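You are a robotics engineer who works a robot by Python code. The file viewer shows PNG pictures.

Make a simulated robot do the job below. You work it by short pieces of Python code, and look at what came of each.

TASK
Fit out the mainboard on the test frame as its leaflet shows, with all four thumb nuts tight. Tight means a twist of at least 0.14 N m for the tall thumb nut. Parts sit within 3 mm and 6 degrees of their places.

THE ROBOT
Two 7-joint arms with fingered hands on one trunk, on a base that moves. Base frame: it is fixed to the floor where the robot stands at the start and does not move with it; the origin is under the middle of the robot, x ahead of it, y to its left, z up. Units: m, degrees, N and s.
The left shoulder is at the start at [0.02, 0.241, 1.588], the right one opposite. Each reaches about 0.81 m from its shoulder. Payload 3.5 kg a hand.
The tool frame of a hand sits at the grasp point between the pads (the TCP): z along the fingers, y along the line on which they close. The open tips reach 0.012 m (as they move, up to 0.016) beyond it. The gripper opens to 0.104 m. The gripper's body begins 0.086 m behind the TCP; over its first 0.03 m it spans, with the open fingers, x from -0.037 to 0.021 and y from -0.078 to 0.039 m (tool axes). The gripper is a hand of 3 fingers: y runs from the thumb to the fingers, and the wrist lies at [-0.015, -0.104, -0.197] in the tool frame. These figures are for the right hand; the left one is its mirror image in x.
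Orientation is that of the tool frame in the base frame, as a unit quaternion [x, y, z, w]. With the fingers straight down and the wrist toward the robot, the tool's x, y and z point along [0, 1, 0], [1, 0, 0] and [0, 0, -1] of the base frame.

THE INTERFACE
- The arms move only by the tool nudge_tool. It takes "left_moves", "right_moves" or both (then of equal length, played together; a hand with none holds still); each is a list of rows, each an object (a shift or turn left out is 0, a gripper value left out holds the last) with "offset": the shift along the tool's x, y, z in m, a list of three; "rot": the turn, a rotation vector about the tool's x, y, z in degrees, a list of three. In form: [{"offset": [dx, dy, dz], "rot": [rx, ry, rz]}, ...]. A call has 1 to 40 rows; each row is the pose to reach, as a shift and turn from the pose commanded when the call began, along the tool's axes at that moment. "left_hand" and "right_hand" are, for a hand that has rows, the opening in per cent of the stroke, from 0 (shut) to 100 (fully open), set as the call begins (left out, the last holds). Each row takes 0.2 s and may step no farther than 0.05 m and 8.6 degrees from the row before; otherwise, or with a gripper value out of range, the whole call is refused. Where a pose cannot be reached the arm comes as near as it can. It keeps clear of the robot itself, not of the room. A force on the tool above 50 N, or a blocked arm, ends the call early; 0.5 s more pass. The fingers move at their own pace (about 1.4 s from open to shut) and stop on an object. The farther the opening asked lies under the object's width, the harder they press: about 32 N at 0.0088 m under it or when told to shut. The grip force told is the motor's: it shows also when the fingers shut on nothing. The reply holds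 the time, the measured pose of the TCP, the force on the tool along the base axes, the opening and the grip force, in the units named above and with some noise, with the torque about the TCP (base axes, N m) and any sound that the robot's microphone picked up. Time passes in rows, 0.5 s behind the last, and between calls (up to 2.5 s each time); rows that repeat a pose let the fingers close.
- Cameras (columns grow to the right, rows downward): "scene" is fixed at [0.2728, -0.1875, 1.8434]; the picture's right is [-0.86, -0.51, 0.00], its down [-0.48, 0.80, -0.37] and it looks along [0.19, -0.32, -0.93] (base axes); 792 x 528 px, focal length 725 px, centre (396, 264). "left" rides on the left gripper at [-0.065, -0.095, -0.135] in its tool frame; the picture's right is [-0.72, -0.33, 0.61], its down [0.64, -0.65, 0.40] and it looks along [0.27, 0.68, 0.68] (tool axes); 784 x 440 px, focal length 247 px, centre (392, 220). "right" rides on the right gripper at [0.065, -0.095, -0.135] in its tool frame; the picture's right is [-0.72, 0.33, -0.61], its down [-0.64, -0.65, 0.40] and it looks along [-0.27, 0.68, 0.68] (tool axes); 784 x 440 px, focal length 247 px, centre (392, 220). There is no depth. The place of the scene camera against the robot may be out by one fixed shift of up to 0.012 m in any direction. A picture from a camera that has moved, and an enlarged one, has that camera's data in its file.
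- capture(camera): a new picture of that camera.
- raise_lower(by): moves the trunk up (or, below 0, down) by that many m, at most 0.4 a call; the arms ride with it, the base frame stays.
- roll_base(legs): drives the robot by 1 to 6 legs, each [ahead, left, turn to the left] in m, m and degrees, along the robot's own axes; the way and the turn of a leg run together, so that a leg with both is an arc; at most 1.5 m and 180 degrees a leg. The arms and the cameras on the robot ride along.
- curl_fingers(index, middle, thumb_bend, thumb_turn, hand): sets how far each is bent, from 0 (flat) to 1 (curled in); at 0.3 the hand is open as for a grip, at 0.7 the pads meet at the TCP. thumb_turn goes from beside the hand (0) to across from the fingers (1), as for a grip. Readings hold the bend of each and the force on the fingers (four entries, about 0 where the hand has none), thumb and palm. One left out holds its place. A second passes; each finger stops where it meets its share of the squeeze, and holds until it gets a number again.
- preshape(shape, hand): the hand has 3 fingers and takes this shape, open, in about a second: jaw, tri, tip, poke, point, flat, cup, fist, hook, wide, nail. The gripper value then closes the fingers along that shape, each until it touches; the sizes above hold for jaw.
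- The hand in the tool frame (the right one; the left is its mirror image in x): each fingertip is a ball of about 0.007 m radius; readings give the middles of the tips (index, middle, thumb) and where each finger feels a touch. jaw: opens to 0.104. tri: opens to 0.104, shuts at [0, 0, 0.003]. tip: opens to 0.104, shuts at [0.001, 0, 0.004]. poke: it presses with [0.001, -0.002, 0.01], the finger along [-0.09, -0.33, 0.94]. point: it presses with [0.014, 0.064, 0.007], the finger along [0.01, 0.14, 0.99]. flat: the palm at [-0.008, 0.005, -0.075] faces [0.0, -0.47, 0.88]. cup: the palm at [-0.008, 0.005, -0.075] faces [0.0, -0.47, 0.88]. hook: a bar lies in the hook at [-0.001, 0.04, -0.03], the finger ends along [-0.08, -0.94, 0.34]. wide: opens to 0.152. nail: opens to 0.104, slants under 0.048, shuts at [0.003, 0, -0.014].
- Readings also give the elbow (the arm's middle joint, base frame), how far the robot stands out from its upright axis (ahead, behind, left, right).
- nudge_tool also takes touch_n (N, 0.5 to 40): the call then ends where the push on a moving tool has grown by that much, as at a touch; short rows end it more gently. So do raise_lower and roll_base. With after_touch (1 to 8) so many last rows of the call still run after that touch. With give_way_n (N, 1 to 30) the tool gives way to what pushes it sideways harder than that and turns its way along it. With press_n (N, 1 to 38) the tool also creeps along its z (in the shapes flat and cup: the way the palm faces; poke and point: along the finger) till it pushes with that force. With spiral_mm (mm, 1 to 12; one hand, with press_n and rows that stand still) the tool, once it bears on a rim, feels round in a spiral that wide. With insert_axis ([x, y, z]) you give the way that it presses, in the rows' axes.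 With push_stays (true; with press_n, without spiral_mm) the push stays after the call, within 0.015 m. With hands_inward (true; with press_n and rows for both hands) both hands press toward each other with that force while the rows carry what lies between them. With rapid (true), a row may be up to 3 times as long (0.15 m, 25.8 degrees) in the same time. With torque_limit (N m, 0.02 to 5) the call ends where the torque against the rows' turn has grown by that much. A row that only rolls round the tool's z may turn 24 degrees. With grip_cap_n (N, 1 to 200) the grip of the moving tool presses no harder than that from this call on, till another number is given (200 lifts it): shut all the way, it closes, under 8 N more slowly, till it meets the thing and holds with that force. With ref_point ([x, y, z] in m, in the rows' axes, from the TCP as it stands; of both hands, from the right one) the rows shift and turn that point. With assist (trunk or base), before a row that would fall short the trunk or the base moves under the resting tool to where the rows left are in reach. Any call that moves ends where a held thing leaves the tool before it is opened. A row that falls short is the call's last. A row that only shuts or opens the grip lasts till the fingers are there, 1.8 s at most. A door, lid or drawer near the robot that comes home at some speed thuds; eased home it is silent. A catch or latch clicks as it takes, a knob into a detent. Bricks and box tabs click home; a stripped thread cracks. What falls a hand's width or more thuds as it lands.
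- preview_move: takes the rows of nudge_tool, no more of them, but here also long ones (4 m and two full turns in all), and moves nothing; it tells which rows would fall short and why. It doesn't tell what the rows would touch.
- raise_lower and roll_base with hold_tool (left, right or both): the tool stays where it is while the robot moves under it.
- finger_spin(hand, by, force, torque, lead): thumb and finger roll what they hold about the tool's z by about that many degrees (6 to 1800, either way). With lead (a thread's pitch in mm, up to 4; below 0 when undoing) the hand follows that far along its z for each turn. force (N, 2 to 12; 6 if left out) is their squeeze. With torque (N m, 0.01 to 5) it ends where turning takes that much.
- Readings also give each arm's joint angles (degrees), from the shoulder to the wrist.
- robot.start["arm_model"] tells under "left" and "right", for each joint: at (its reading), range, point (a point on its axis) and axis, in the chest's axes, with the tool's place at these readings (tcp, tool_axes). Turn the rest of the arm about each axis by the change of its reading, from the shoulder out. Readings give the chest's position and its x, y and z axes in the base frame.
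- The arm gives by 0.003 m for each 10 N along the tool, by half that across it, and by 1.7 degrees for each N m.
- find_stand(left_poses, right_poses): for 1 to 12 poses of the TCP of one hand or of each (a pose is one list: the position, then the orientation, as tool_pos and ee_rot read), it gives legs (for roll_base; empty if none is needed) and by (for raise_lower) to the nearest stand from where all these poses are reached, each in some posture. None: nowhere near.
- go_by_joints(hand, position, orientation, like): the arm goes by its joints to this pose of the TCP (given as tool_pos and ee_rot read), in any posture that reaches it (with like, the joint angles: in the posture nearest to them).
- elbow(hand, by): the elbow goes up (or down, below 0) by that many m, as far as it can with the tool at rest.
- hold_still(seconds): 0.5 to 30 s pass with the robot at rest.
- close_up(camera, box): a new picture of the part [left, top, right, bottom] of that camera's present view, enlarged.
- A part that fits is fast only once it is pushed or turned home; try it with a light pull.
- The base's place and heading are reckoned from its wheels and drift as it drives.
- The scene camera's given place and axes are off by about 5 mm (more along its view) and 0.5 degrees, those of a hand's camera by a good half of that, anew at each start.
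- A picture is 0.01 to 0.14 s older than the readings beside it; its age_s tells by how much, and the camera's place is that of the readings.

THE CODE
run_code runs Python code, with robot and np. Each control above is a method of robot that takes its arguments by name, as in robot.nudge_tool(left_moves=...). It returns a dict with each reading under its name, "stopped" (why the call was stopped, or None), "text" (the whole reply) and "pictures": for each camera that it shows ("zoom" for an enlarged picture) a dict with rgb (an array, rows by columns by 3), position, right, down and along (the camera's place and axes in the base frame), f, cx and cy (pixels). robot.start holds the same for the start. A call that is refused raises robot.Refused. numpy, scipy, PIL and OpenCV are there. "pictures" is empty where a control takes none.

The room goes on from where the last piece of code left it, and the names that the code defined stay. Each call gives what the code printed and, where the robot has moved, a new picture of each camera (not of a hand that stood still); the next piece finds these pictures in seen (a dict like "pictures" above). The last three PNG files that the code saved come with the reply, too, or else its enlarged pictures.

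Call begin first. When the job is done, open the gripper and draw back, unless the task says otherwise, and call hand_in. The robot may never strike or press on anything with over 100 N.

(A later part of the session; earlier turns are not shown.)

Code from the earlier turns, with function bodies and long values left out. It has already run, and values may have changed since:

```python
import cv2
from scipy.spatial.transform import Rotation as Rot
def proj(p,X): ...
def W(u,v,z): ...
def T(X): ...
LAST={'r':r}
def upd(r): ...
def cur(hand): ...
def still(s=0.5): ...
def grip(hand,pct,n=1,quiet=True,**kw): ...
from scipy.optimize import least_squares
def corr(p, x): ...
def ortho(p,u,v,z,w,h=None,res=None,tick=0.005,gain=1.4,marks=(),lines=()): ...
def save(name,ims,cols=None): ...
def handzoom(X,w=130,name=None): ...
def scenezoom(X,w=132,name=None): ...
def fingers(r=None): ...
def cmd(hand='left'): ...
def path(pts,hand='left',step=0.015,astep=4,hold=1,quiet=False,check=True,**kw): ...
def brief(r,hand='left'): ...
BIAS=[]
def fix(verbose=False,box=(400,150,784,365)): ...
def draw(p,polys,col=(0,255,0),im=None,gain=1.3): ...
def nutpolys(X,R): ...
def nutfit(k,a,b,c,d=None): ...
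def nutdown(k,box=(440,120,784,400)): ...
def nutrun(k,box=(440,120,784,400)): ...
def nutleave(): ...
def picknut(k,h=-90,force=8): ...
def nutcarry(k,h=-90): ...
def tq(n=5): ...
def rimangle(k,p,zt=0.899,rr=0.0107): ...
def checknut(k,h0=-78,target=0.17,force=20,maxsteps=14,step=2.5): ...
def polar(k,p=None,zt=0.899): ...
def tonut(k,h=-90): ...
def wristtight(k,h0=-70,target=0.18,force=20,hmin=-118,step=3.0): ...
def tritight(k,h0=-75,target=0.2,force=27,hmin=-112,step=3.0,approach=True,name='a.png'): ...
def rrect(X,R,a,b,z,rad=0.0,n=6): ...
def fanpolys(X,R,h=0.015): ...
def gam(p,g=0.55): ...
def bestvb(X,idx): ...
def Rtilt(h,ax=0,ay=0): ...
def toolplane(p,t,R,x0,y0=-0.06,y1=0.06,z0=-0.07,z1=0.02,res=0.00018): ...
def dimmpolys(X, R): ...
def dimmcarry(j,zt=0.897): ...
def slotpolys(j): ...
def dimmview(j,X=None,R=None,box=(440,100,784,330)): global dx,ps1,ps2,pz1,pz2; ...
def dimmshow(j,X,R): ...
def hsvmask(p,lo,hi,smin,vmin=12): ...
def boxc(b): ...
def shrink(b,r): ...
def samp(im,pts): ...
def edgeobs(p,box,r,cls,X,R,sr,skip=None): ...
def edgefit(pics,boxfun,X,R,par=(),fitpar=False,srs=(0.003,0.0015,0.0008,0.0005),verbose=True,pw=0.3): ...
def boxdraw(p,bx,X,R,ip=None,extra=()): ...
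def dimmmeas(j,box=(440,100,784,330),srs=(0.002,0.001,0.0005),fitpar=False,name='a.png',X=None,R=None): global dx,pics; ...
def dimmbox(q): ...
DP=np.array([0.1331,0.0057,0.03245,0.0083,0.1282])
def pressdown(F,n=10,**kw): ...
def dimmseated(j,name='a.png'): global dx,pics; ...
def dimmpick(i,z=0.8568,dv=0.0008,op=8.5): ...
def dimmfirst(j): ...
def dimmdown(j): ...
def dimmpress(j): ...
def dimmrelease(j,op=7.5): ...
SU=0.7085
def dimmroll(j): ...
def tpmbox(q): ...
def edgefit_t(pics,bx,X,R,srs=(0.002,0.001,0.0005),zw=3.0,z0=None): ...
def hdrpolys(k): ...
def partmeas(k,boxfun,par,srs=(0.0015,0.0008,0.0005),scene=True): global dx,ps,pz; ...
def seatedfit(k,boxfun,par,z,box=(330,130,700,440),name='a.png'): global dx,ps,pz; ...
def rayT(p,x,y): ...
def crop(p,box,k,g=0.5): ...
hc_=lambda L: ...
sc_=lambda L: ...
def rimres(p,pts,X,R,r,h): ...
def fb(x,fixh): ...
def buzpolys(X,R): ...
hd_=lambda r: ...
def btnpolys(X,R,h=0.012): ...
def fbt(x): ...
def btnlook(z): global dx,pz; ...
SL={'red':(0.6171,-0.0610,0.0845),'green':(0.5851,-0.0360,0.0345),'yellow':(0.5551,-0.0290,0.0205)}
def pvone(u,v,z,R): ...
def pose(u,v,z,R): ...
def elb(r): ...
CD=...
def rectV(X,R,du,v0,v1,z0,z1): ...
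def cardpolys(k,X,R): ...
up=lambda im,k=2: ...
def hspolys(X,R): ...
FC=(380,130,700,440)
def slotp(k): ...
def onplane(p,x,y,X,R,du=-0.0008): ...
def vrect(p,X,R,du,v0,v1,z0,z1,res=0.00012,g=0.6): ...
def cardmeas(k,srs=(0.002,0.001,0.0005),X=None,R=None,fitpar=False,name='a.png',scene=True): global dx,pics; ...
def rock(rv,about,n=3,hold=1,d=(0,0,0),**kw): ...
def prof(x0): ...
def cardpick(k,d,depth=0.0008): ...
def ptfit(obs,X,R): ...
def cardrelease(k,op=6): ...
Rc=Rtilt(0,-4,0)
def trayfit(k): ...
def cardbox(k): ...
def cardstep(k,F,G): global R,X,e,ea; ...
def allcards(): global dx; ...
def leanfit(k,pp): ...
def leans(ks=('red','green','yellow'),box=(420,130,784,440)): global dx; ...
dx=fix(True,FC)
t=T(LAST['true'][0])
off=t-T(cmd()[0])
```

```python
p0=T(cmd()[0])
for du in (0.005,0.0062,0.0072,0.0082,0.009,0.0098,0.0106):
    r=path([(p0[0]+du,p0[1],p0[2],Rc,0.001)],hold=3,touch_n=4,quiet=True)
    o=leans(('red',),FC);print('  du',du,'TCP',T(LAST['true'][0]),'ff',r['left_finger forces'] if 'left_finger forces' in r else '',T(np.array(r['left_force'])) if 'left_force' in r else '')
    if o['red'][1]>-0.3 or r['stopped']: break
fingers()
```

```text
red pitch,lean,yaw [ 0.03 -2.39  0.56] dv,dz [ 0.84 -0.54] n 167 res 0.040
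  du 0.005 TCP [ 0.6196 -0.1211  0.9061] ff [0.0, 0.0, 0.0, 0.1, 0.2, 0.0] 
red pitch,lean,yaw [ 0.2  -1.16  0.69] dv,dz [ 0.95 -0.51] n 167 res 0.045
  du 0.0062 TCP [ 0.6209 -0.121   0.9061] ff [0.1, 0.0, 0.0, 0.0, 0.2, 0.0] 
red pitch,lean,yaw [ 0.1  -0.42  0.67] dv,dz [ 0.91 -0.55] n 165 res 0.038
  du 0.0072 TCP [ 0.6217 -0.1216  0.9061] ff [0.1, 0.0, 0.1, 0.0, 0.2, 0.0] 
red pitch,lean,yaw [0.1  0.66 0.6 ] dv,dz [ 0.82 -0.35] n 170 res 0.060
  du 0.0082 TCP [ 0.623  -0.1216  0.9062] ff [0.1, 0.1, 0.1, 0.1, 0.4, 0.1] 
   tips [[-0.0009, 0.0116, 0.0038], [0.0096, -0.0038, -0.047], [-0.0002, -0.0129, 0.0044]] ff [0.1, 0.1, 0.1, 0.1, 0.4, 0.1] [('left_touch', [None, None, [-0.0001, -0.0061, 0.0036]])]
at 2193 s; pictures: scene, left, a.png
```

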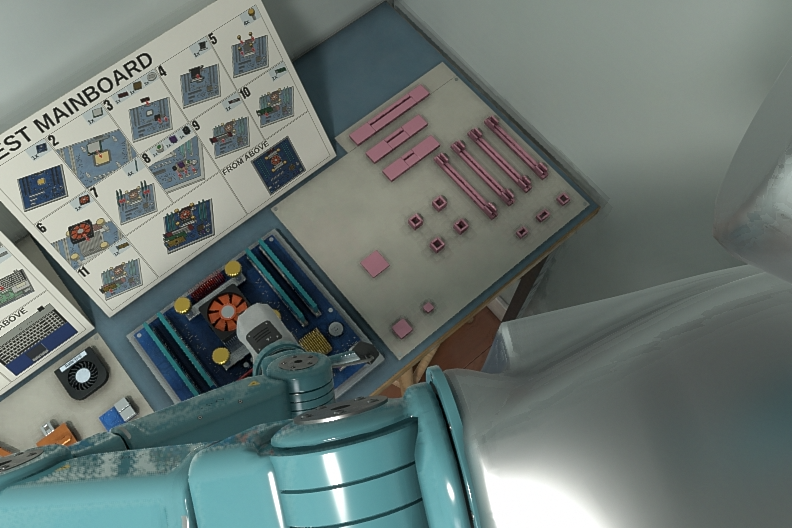

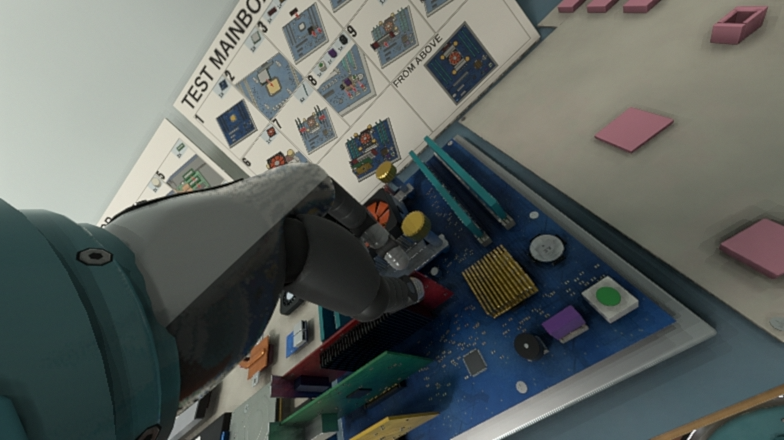

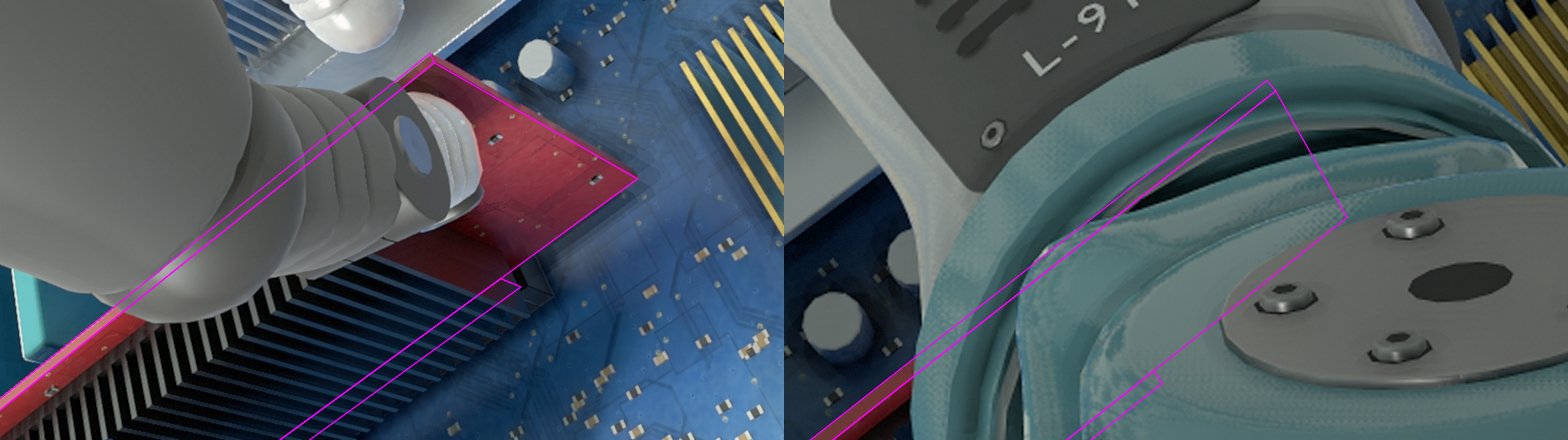

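```python
r=path([(p0[0]+0.004,p0[1],p0[2],Rc,0.001),(p0[0]+0.004,p0[1],0.93,Rc,0.004)],hold=2,touch_n=3);fingers()
o=leans(('red',),FC)
r=path([(0.62,-0.12,0.975,-30,0.015),(0.66,-0.12,0.985,-90,0.015)],astep=5,hold=4)
leans();r=still(30);leans()
```

```text
L t2196 [ 0.6189 -0.1225  0.9299] hd -0.08 zax [3.9 0.1] F [ 0.   0.  -0.1] Tq [0.03 0.02 0.03] op 0.0121 gf 0.1  
   tips [[-0.0009, 0.0116, 0.0038], [0.0096, -0.0038, -0.047], [0.0001, -0.0139, 0.0029]] ff [0.1, 0.1, 0.1, 0.0, 0.0, 0.1] []
red pitch,lean,yaw [0.29 0.98 0.64] dv,dz [ 0.95 -0.47] n 149 res 0.050
L t2201 [ 0.6598 -0.1206  0.985 ] hd -90.09 zax [0.1 0.1] F [-0.1 -0.1  0.3] Tq [0. 0. 0.] op 0.0121 gf 0.0  
red pitch,lean,yaw [0.06 0.79 0.39] dv,dz [0.11 0.34] n 388 res 0.009
green pitch,lean,yaw [-0.01 -0.44 -0.97] dv,dz [-0.35  0.37] n 321 res 0.018
yellow pitch,lean,yaw [ 0.03 -1.09 -0.18] dv,dz [-0.2   0.19] n 261 res 0.019
red pitch,lean,yaw [0.07 0.74 0.39] dv,dz [0.12 0.46] n 388 res 0.009
green pitch,lean,yaw [-0.03 -0.46 -0.97] dv,dz [-0.38  0.46] n 325 res 0.016
yellow pitch,lean,yaw [ 0.05 -1.12 -0.17] dv,dz [-0.19  0.25] n 261 res 0.024
at 2231 s; pictures: scene, left, a.png
```

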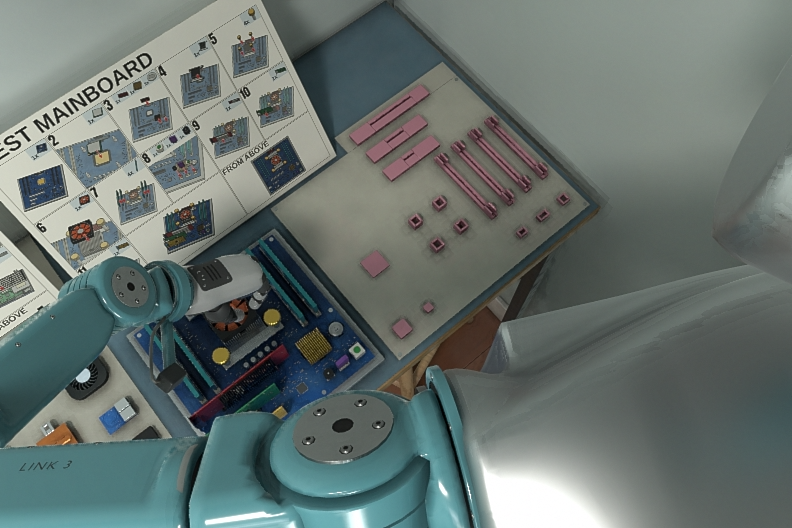

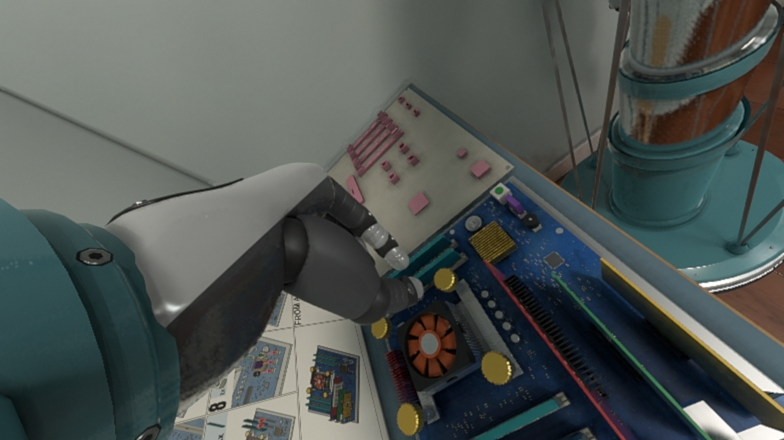

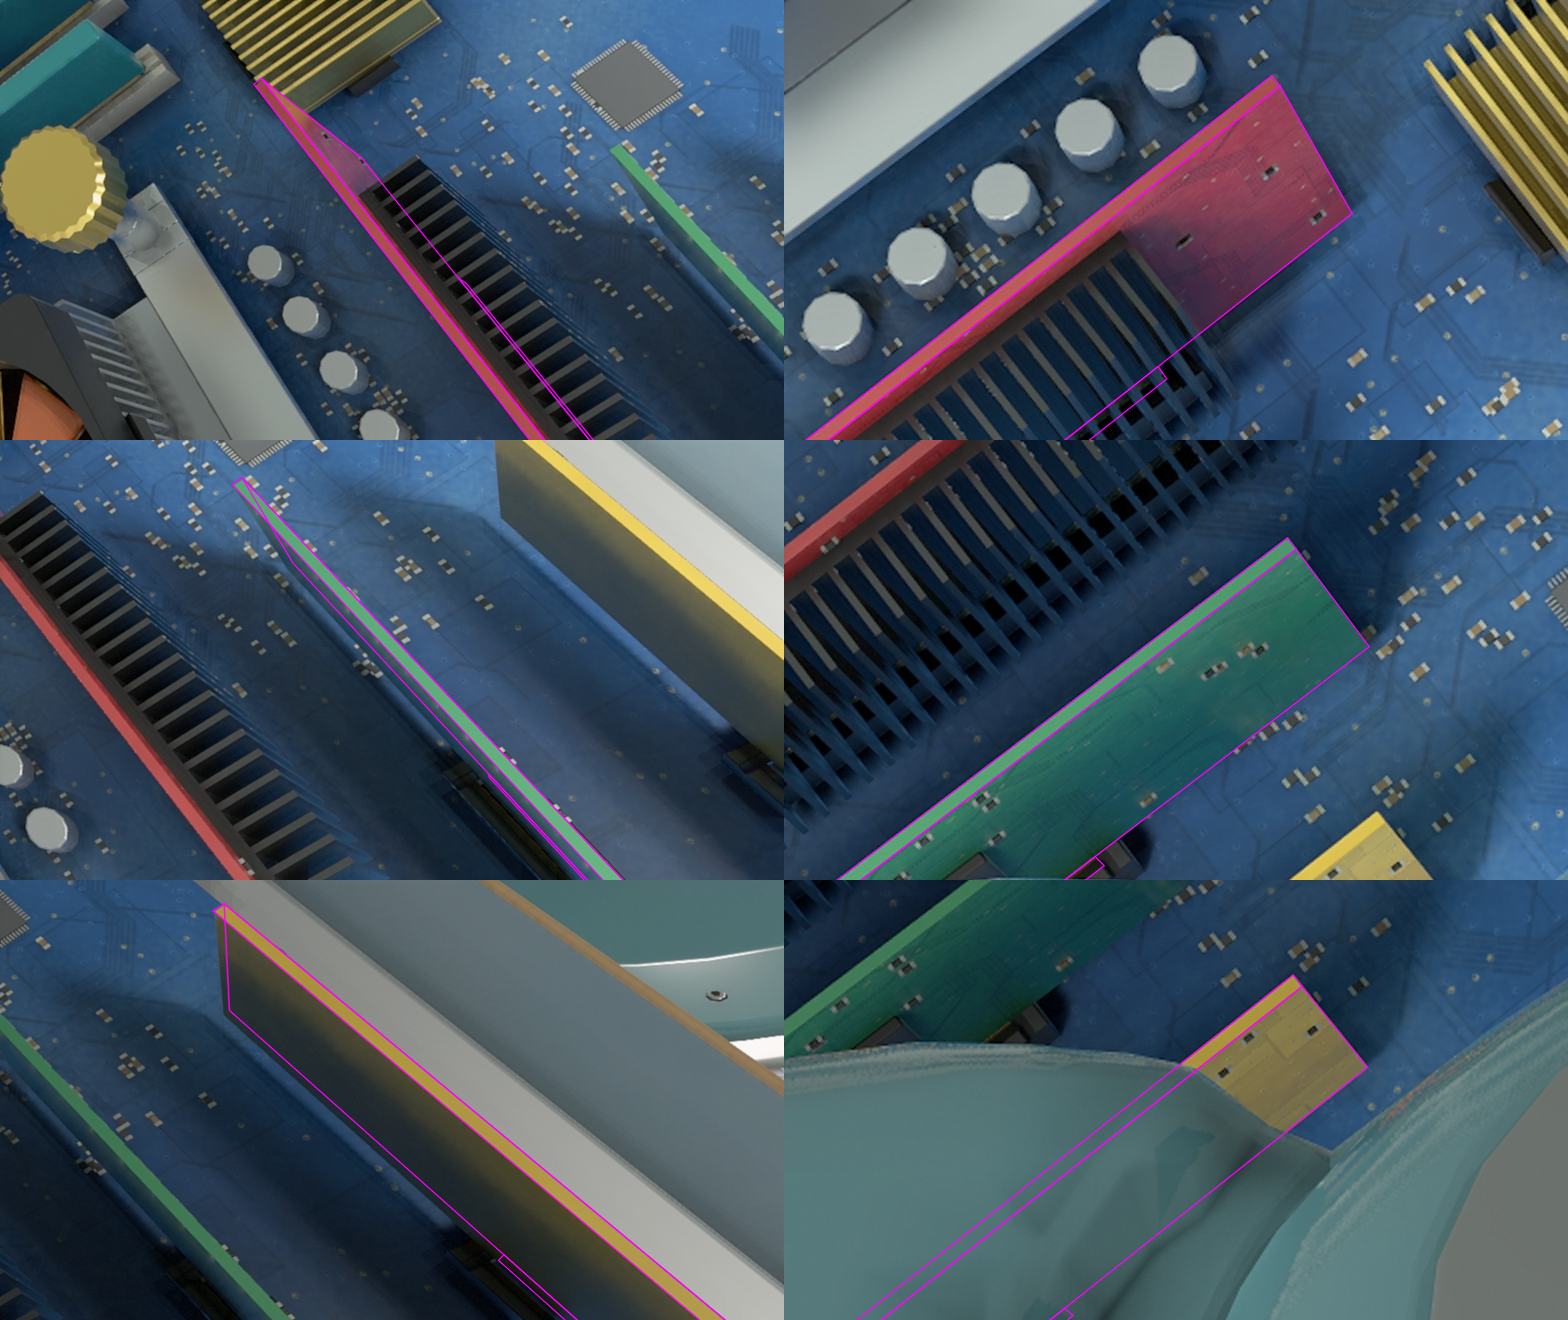

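```python
r=path([(0.70,-0.08,0.985,-90,0.015)],hold=4)
def dimmcheck(vs):
    global dx
    dx=fix(False,(420,130,784,440));ims=[]
    for v in vs:
        X=W(SU,v,0.8474)
        pp=[scenezoom(X+W(-0.055,0,0.012),60),scenezoom(X+W(0.055,0,0.012),60),corr(handzoom(X+W(-0.05,0,0.015),120),dx)]
        bf=lambda q:[(dimmbox(q)[0][0],0.0007,'teal',None,None)]
        print(v,end=' ');X1,R1,_=edgefit(pp,bf,X,np.eye(3),DP,srs=(0.002,0.001,0.0005))
        print('    top centre',T(X1+R1@W(0,0,DP[2])))
        ims+=[boxdraw(pp[i],bf(DP),X1,R1,i)[:440,:784] for i in (0,2)]
    save('a.png',[cv2.resize(i,None,fx=0.75,fy=0.75) for i in ims],2)
r=path([(0.66,-0.26,0.99,-90,0.02)],hold=4)
dimmcheck((-0.176,-0.199))
print(SU,DP)
```

```text
L t2233 [ 0.6985 -0.0799  0.9836] hd -90.09 zax [-0.   0.1] F [ 0.4 -0.2 -0.1] Tq [-0.02 -0.05  0.01] op 0.0121 gf 0.0  
L t2236 [ 0.6617 -0.2594  0.9883] hd -90.09 zax [-0.   0.1] F [-0.3 -0.7 -0.2] Tq [-0.02 -0.01 -0.02] op 0.0121 gf 0.0  
-0.176 fit [ 0.709  -0.1757  0.8454] rot [ 1.35  0.91 -0.05] n [58, 73, 131] med res 0.043 
    top centre [ 0.7096 -0.1765  0.8778]
-0.199 fit [ 0.7099 -0.2018  0.8491] rot [-4.98 -0.96  0.09] n [76, 39, 106] med res 0.039 
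    top centre [ 0.7093 -0.199   0.8814]
0.7085 [0.1331 0.0057 0.0324 0.0083 0.1282]
at 2236 s; pictures: scene, left, a.png
```

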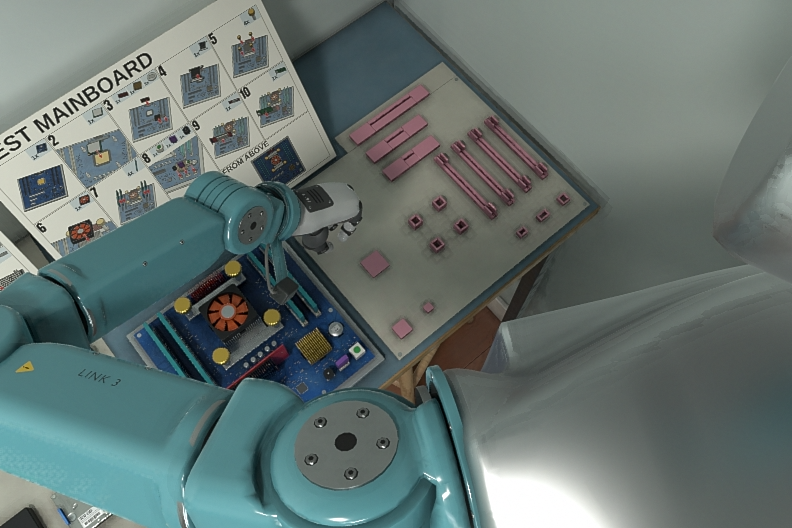

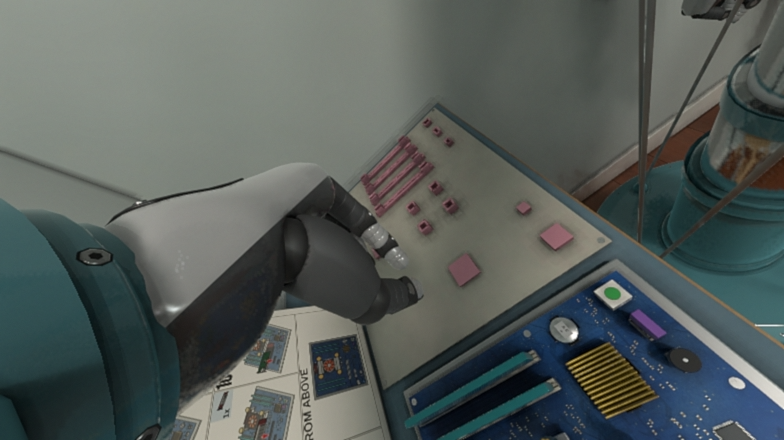

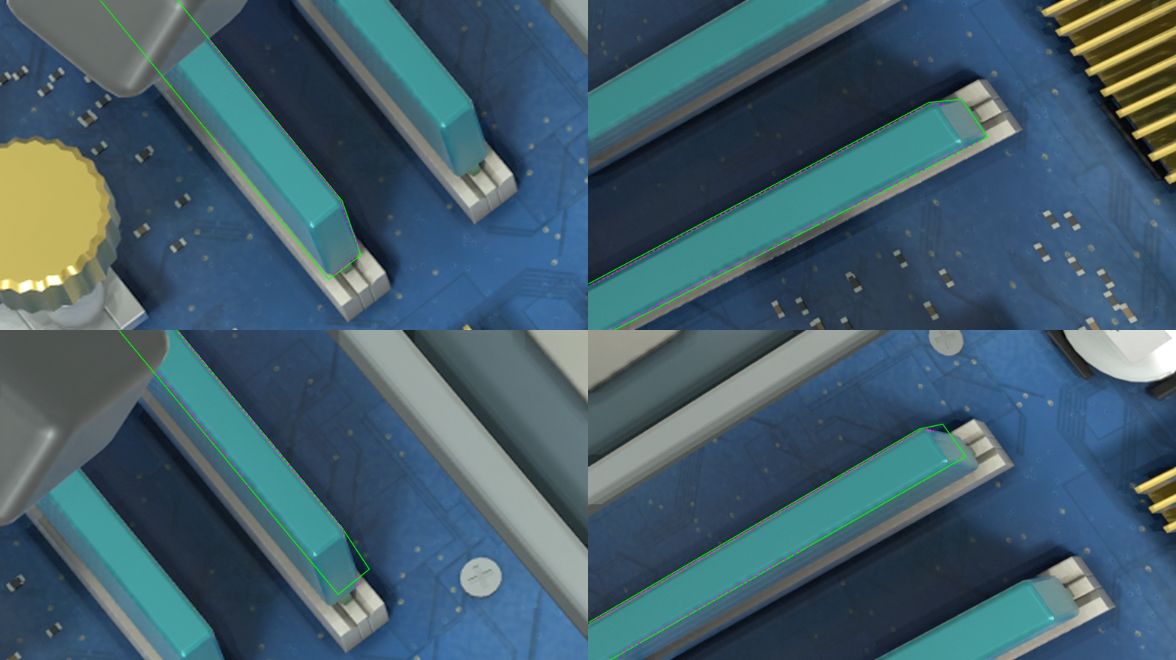

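```python
r=path([(0.62,-0.30,1.02,-60,0.02),(0.56,-0.42,1.05,-10,0.02)],astep=5,hold=1);elb(r)
r=upd(robot.preshape(shape='jaw',hand='left'));r=grip('left',100,6);brief(r)
r=still(1.0)
pF=scenezoom(W(0.67,-0.10,0.87),300)
save('a.png',[up(np.clip(gam(pF,0.7)['rgb'],0,255).astype(np.uint8))],1)
```

```text
L t2240 [ 0.5604 -0.4202  1.051 ] hd -10.00 zax [-0.1 -0.1] F [-0.2  0.5 -0.7] Tq [-0.03 -0.02  0.  ] op 0.0121 gf 0.2  
   elbow [ 0.5613 -0.1341  1.1838] [41.2, 14.1, -77.0, 117.2, 5.4, -113.7, 91.6] chest z 1.4085
L t2242 [ 0.5604 -0.4206  1.0511] hd -10.16 zax [-0.1 -0.1] F [ 0.3 -1.3  0.5] Tq [ 0.   -0.01 -0.02] op 0.098 gf 0.0
at 2243 s; pictures: scene, left, a.png
```

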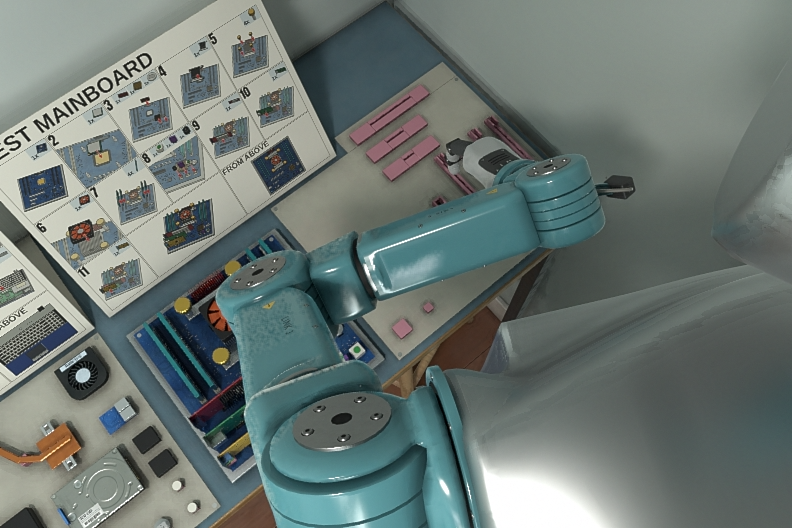

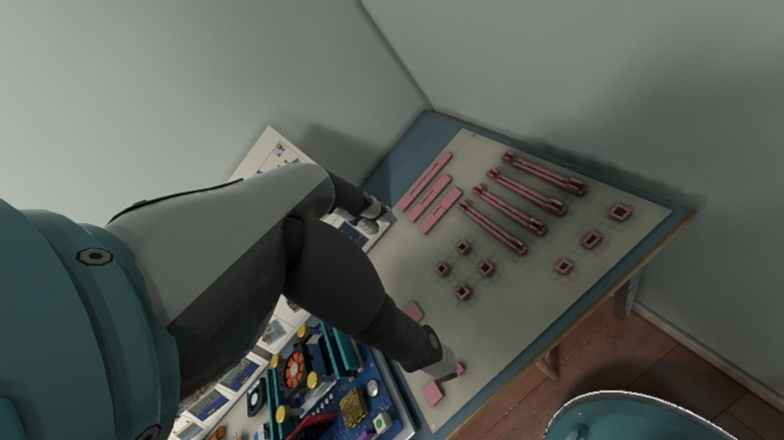

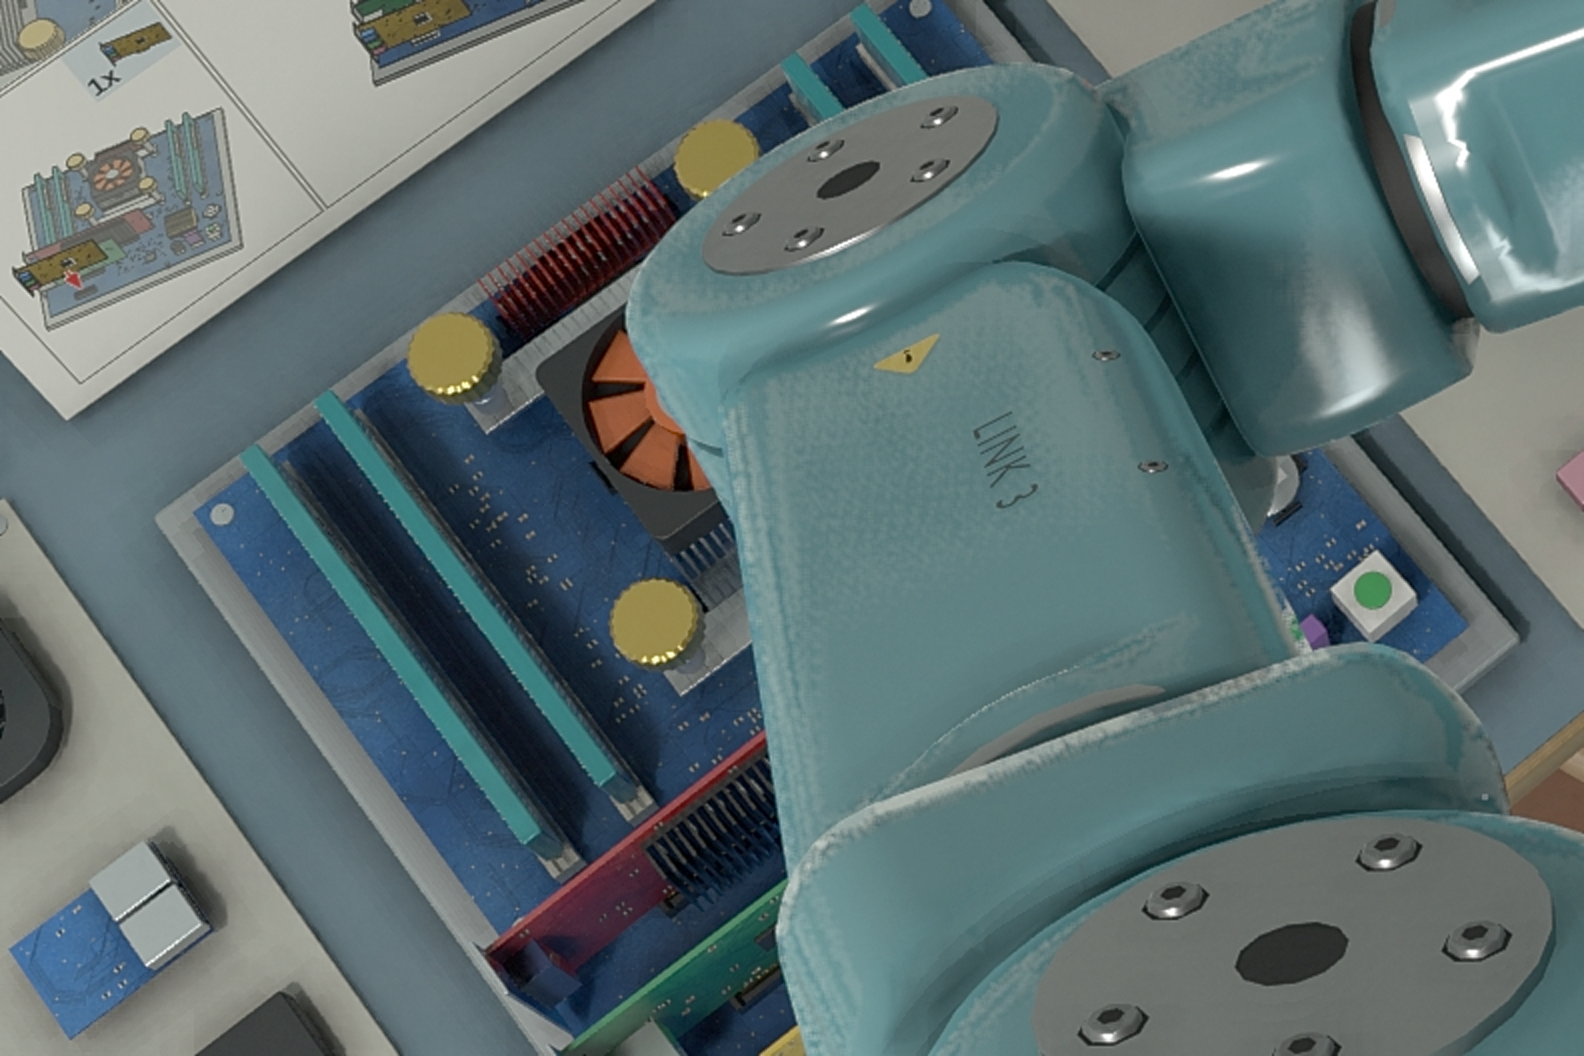

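```python
h=np.radians(LAST['r']['robot x, y, heading'][2]);dd=W(-0.22,0.03,0)
leg=[float(dd[0]*np.cos(h)+dd[1]*np.sin(h)),float(-dd[0]*np.sin(h)+dd[1]*np.cos(h)),0.0];print(leg)
r=upd(robot.roll_base(legs=[leg]));brief(r);print(r['stopped'],hd_(r),r['robot x, y, heading'])
r=still(2.0)
pF=scenezoom(W(0.66,-0.10,0.87),330)
save('a.png',[up(np.clip(gam(pF,0.7)['rgb'],0,255).astype(np.uint8))],1)
im=ortho(gam(pF,0.7),0.665,-0.10,0.880,0.28,0.28,0.28/1000,tick=0.01,gain=1.1,lines=[[(SU-0.0665,v-0.0028),(SU+0.0665,v-0.0028),(SU+0.0665,v+0.0028),(SU-0.0665,v+0.0028)] for v in (-0.003,-0.026,-0.176,-0.199)])
save('b.png',[im],1)
now=robot.capture(camera='scene')['pictures']['scene']['rgb']
save('c.png',[robot.start['pictures']['scene']['rgb'],now],2)
```

```text
[-0.21022246118823404, -0.07145989652918229, 0.0]
L t2245 [ 0.3388 -0.3922  1.0509] hd -10.41 zax [-0.1 -0.1] F [ 0.6 -0.6 -0.2] Tq [ 0.01  0.01 -0.04] op 0.098 gf 0.0  
None [] [-0.0769, -0.2506, -45.5]
at 2247 s; pictures: scene, right, left, a.png, b.png, c.png
```

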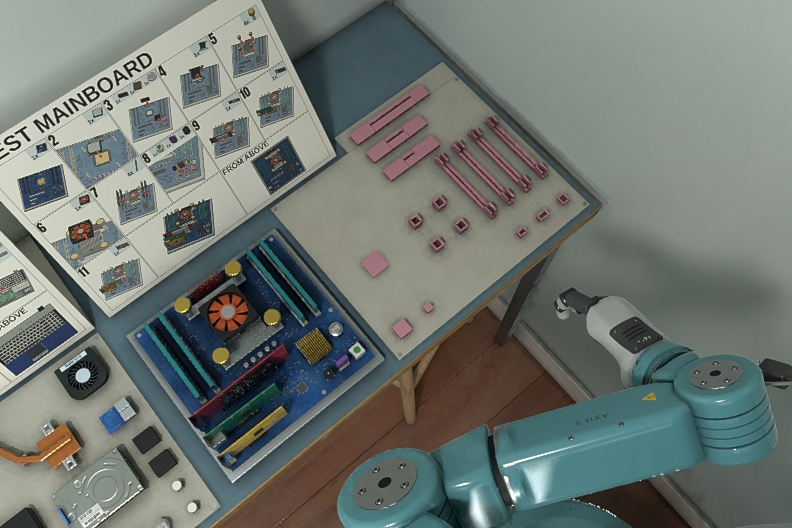

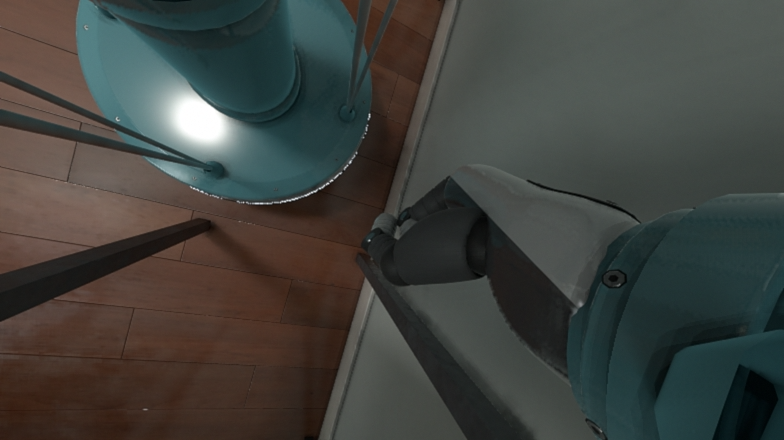

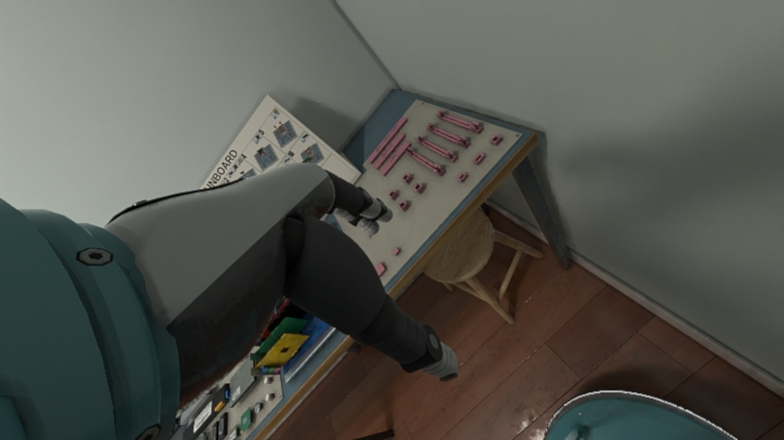

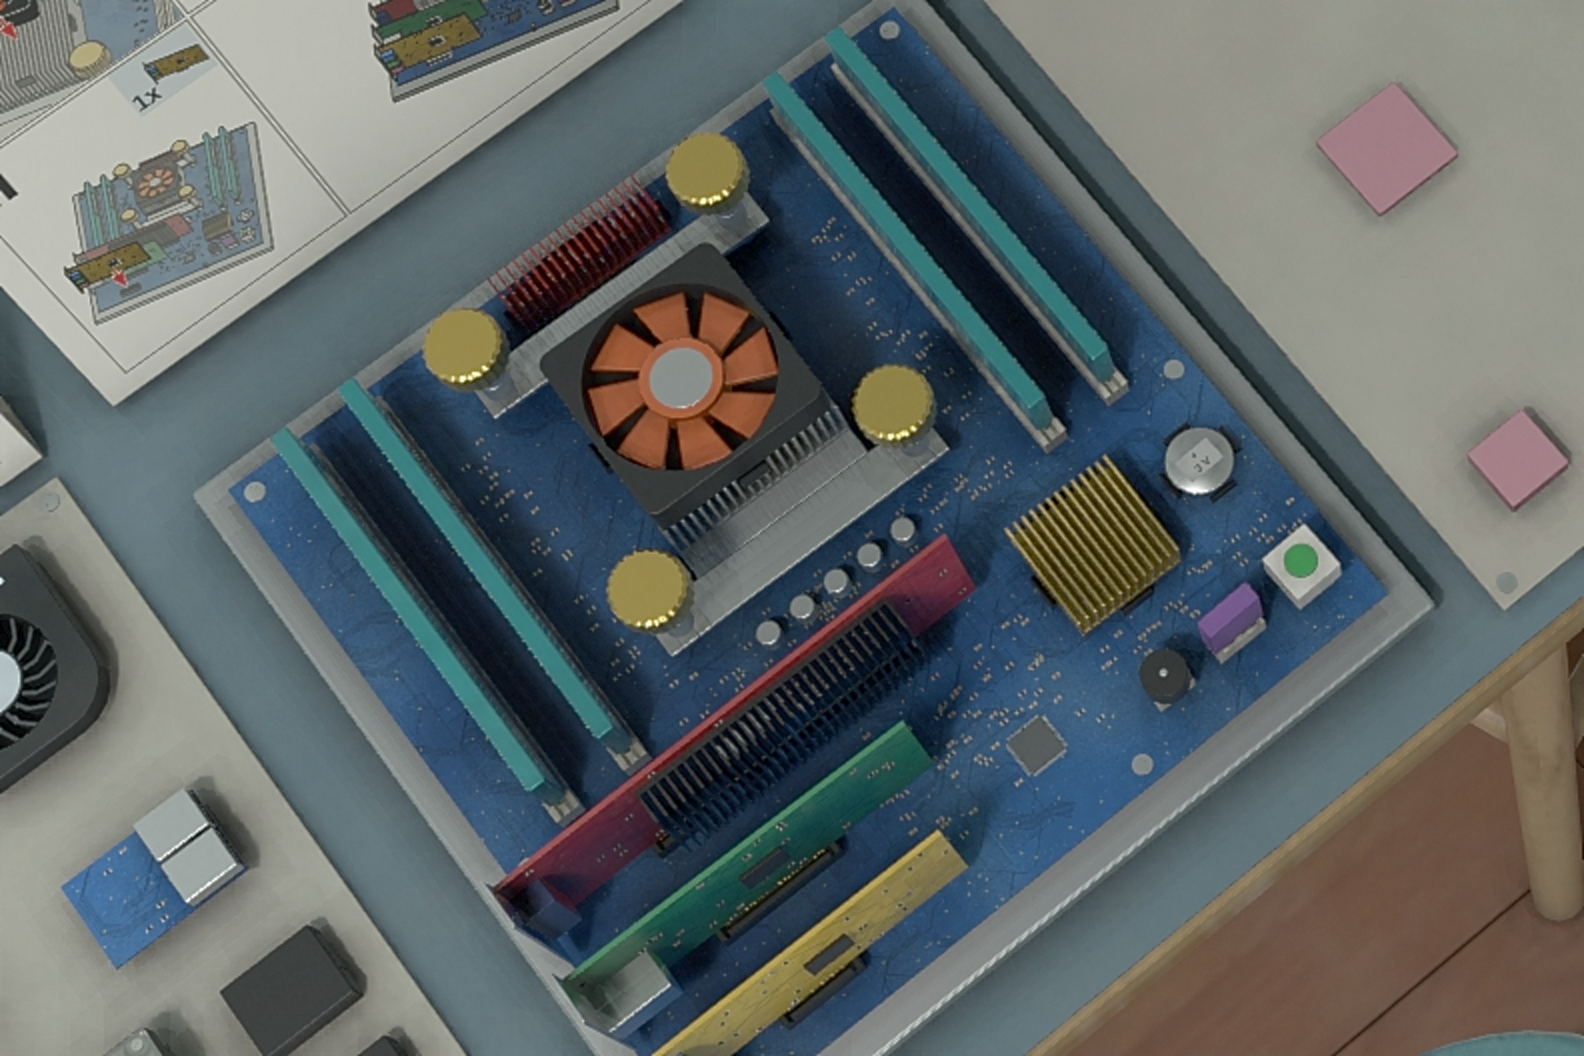

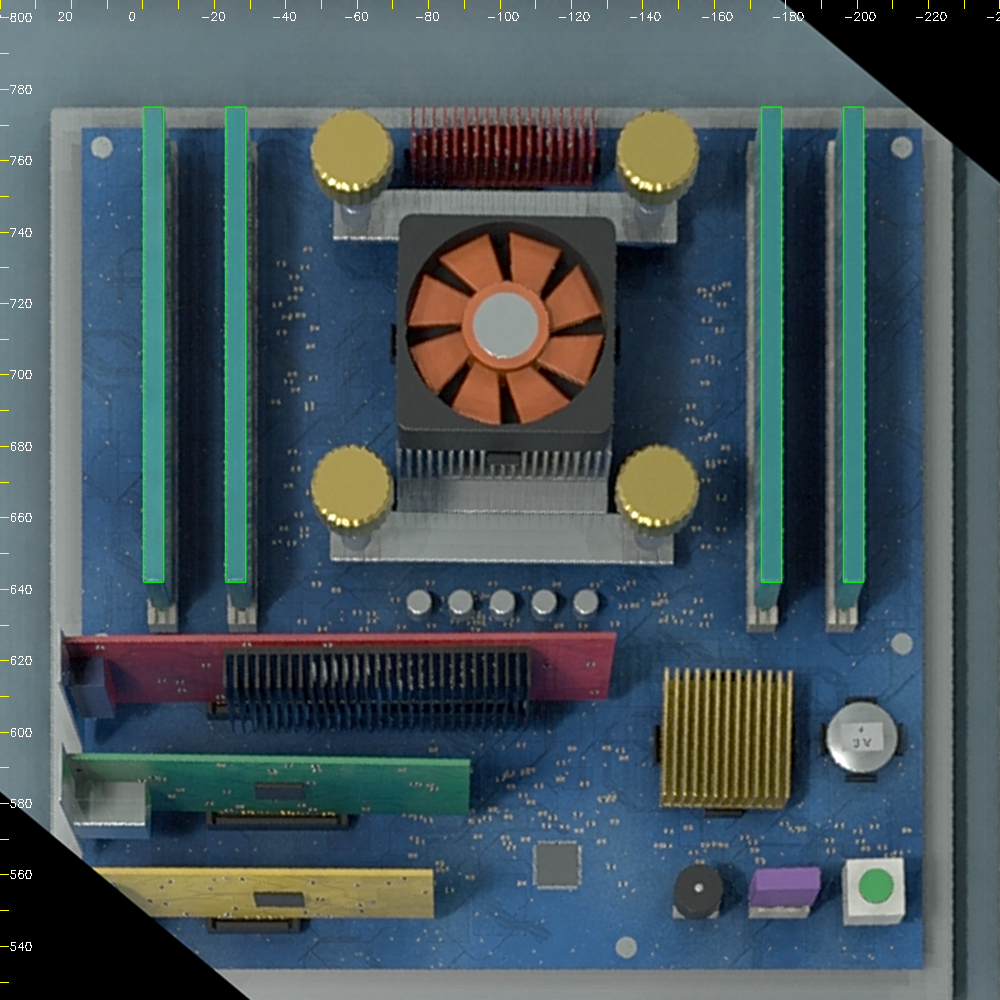

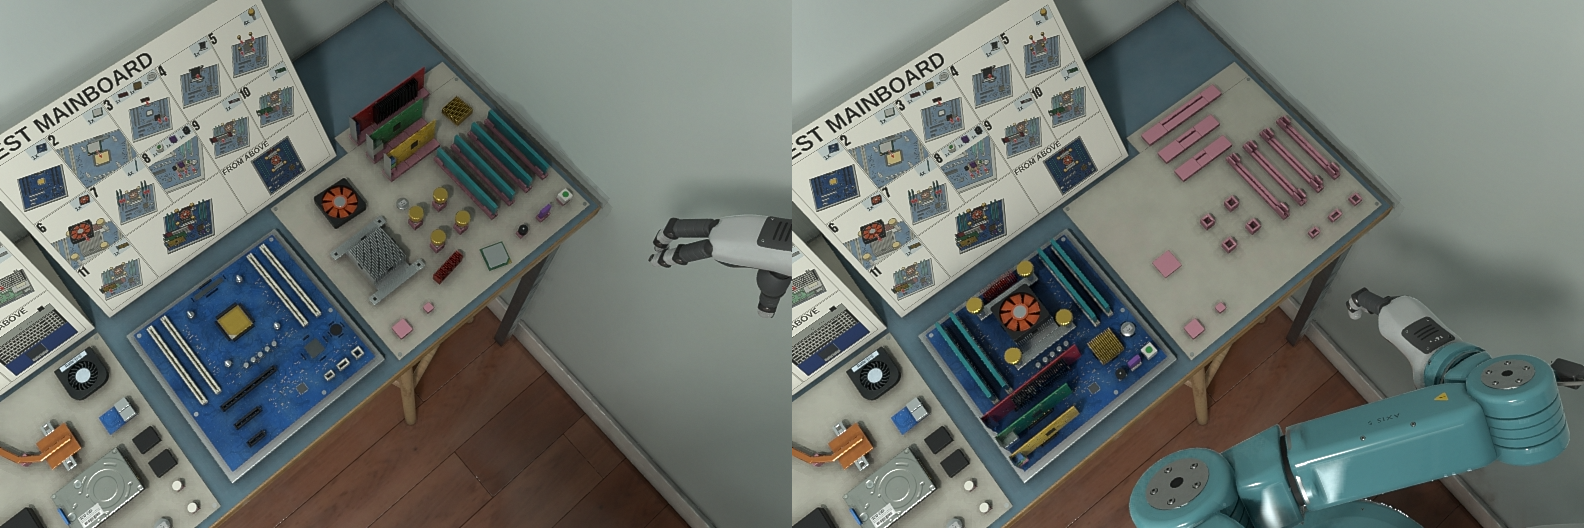

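```python
pr=T(cur('right')[0]);print('right TCP',pr)
if pr[1]>-0.55:
    r=upd(robot.preshape(shape='jaw',hand='right'));print(r['stopped'],r['right_force'] if 'right_force' in r else '',hd_(r))
r=still(10)
for k,(u,v,L) in SL.items():
    c=CD[k];vl=c['Lt']/2+c['a'];vr=vl-c['L'];X=W(u,v,0.852)
    leanfit(k,[scenezoom(X+W(0,vr+0.02,0.025),66),scenezoom(X+W(0,vl-0.025,0.025),66)])
pF=scenezoom(W(0.59,-0.09,0.87),260)
save('a.png',[up(np.clip(gam(pF,0.7)['rgb'],0,255).astype(np.uint8))],1)
```

```text
right TCP [-0.1948 -0.4737  0.6144]
None  []
red pitch,lean,yaw [0.03 0.75 0.37] dv,dz [0.11 0.44] n 214 res 0.006
green pitch,lean,yaw [ 0.01 -0.45 -0.96] dv,dz [-0.35  0.44] n 258 res 0.011
yellow pitch,lean,yaw [ 0.03 -1.02 -0.28] dv,dz [-0.21  0.34] n 302 res 0.012
at 2258 s; pictures: scene, right, a.png
```

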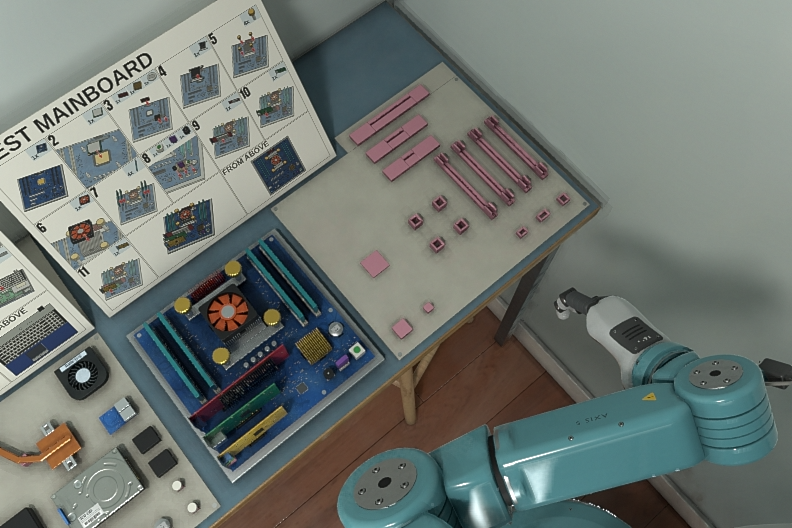

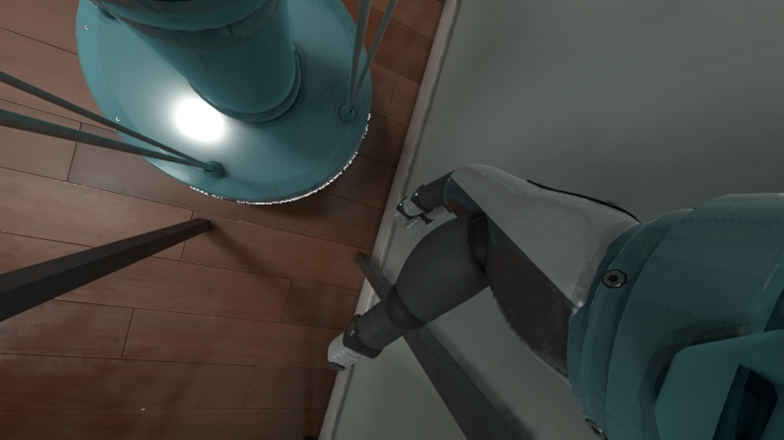

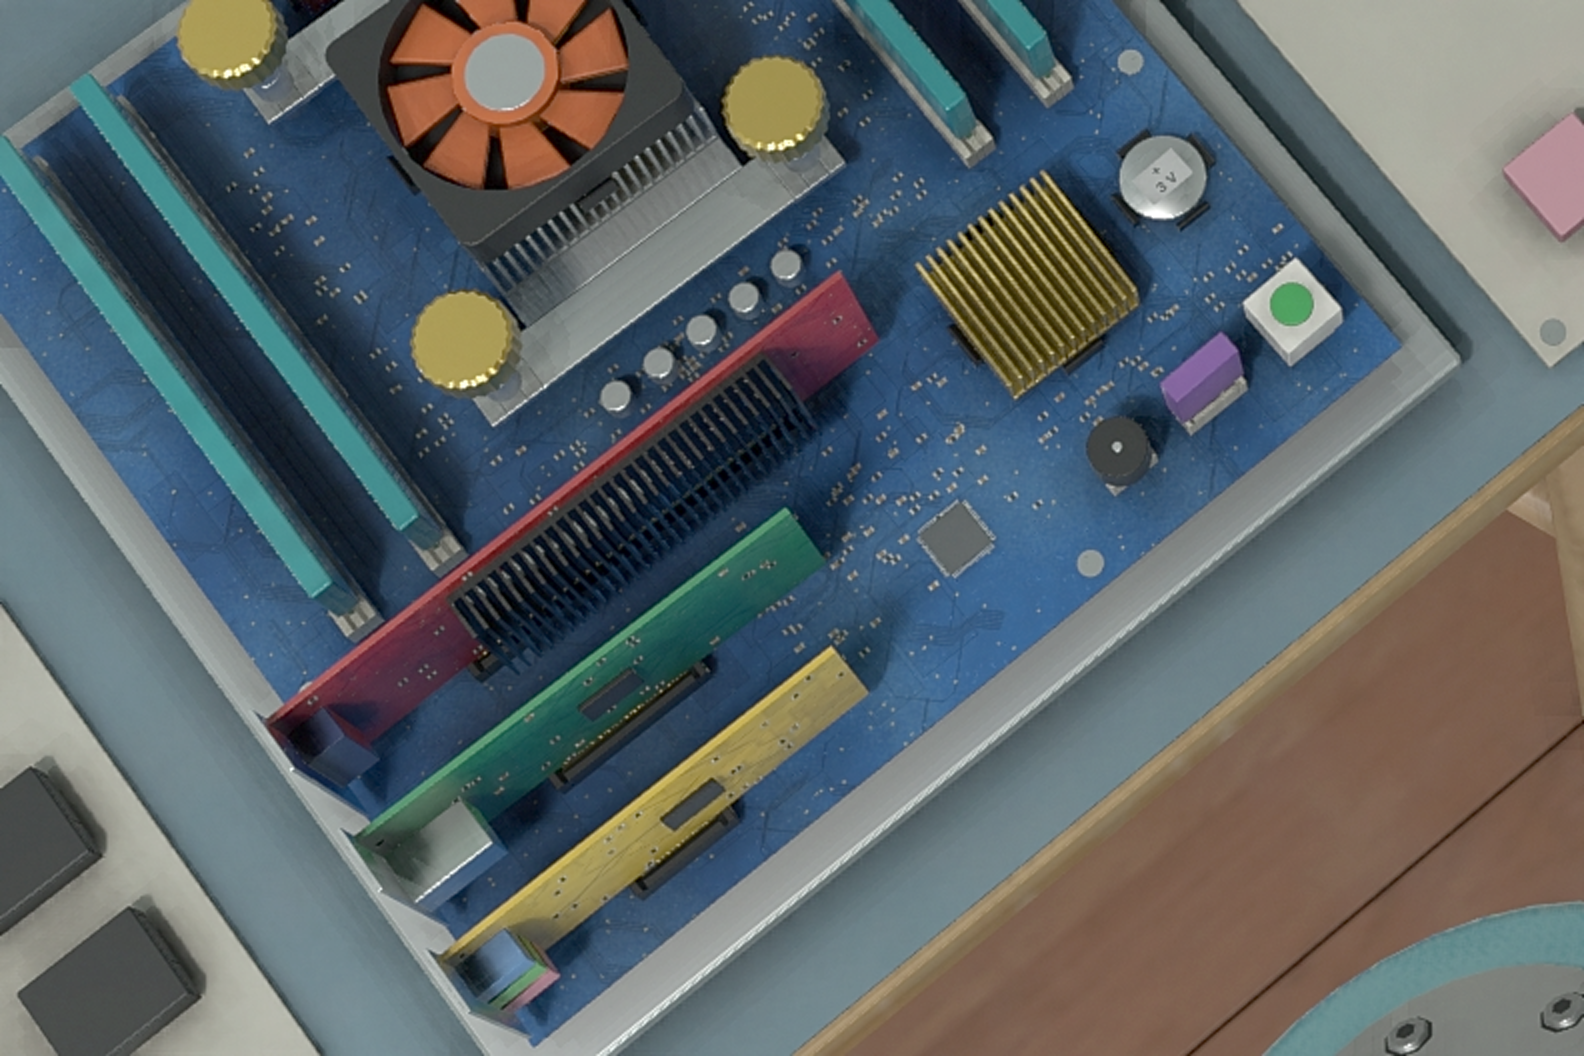

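Request:
hand_in()

```text
Handed in.
```

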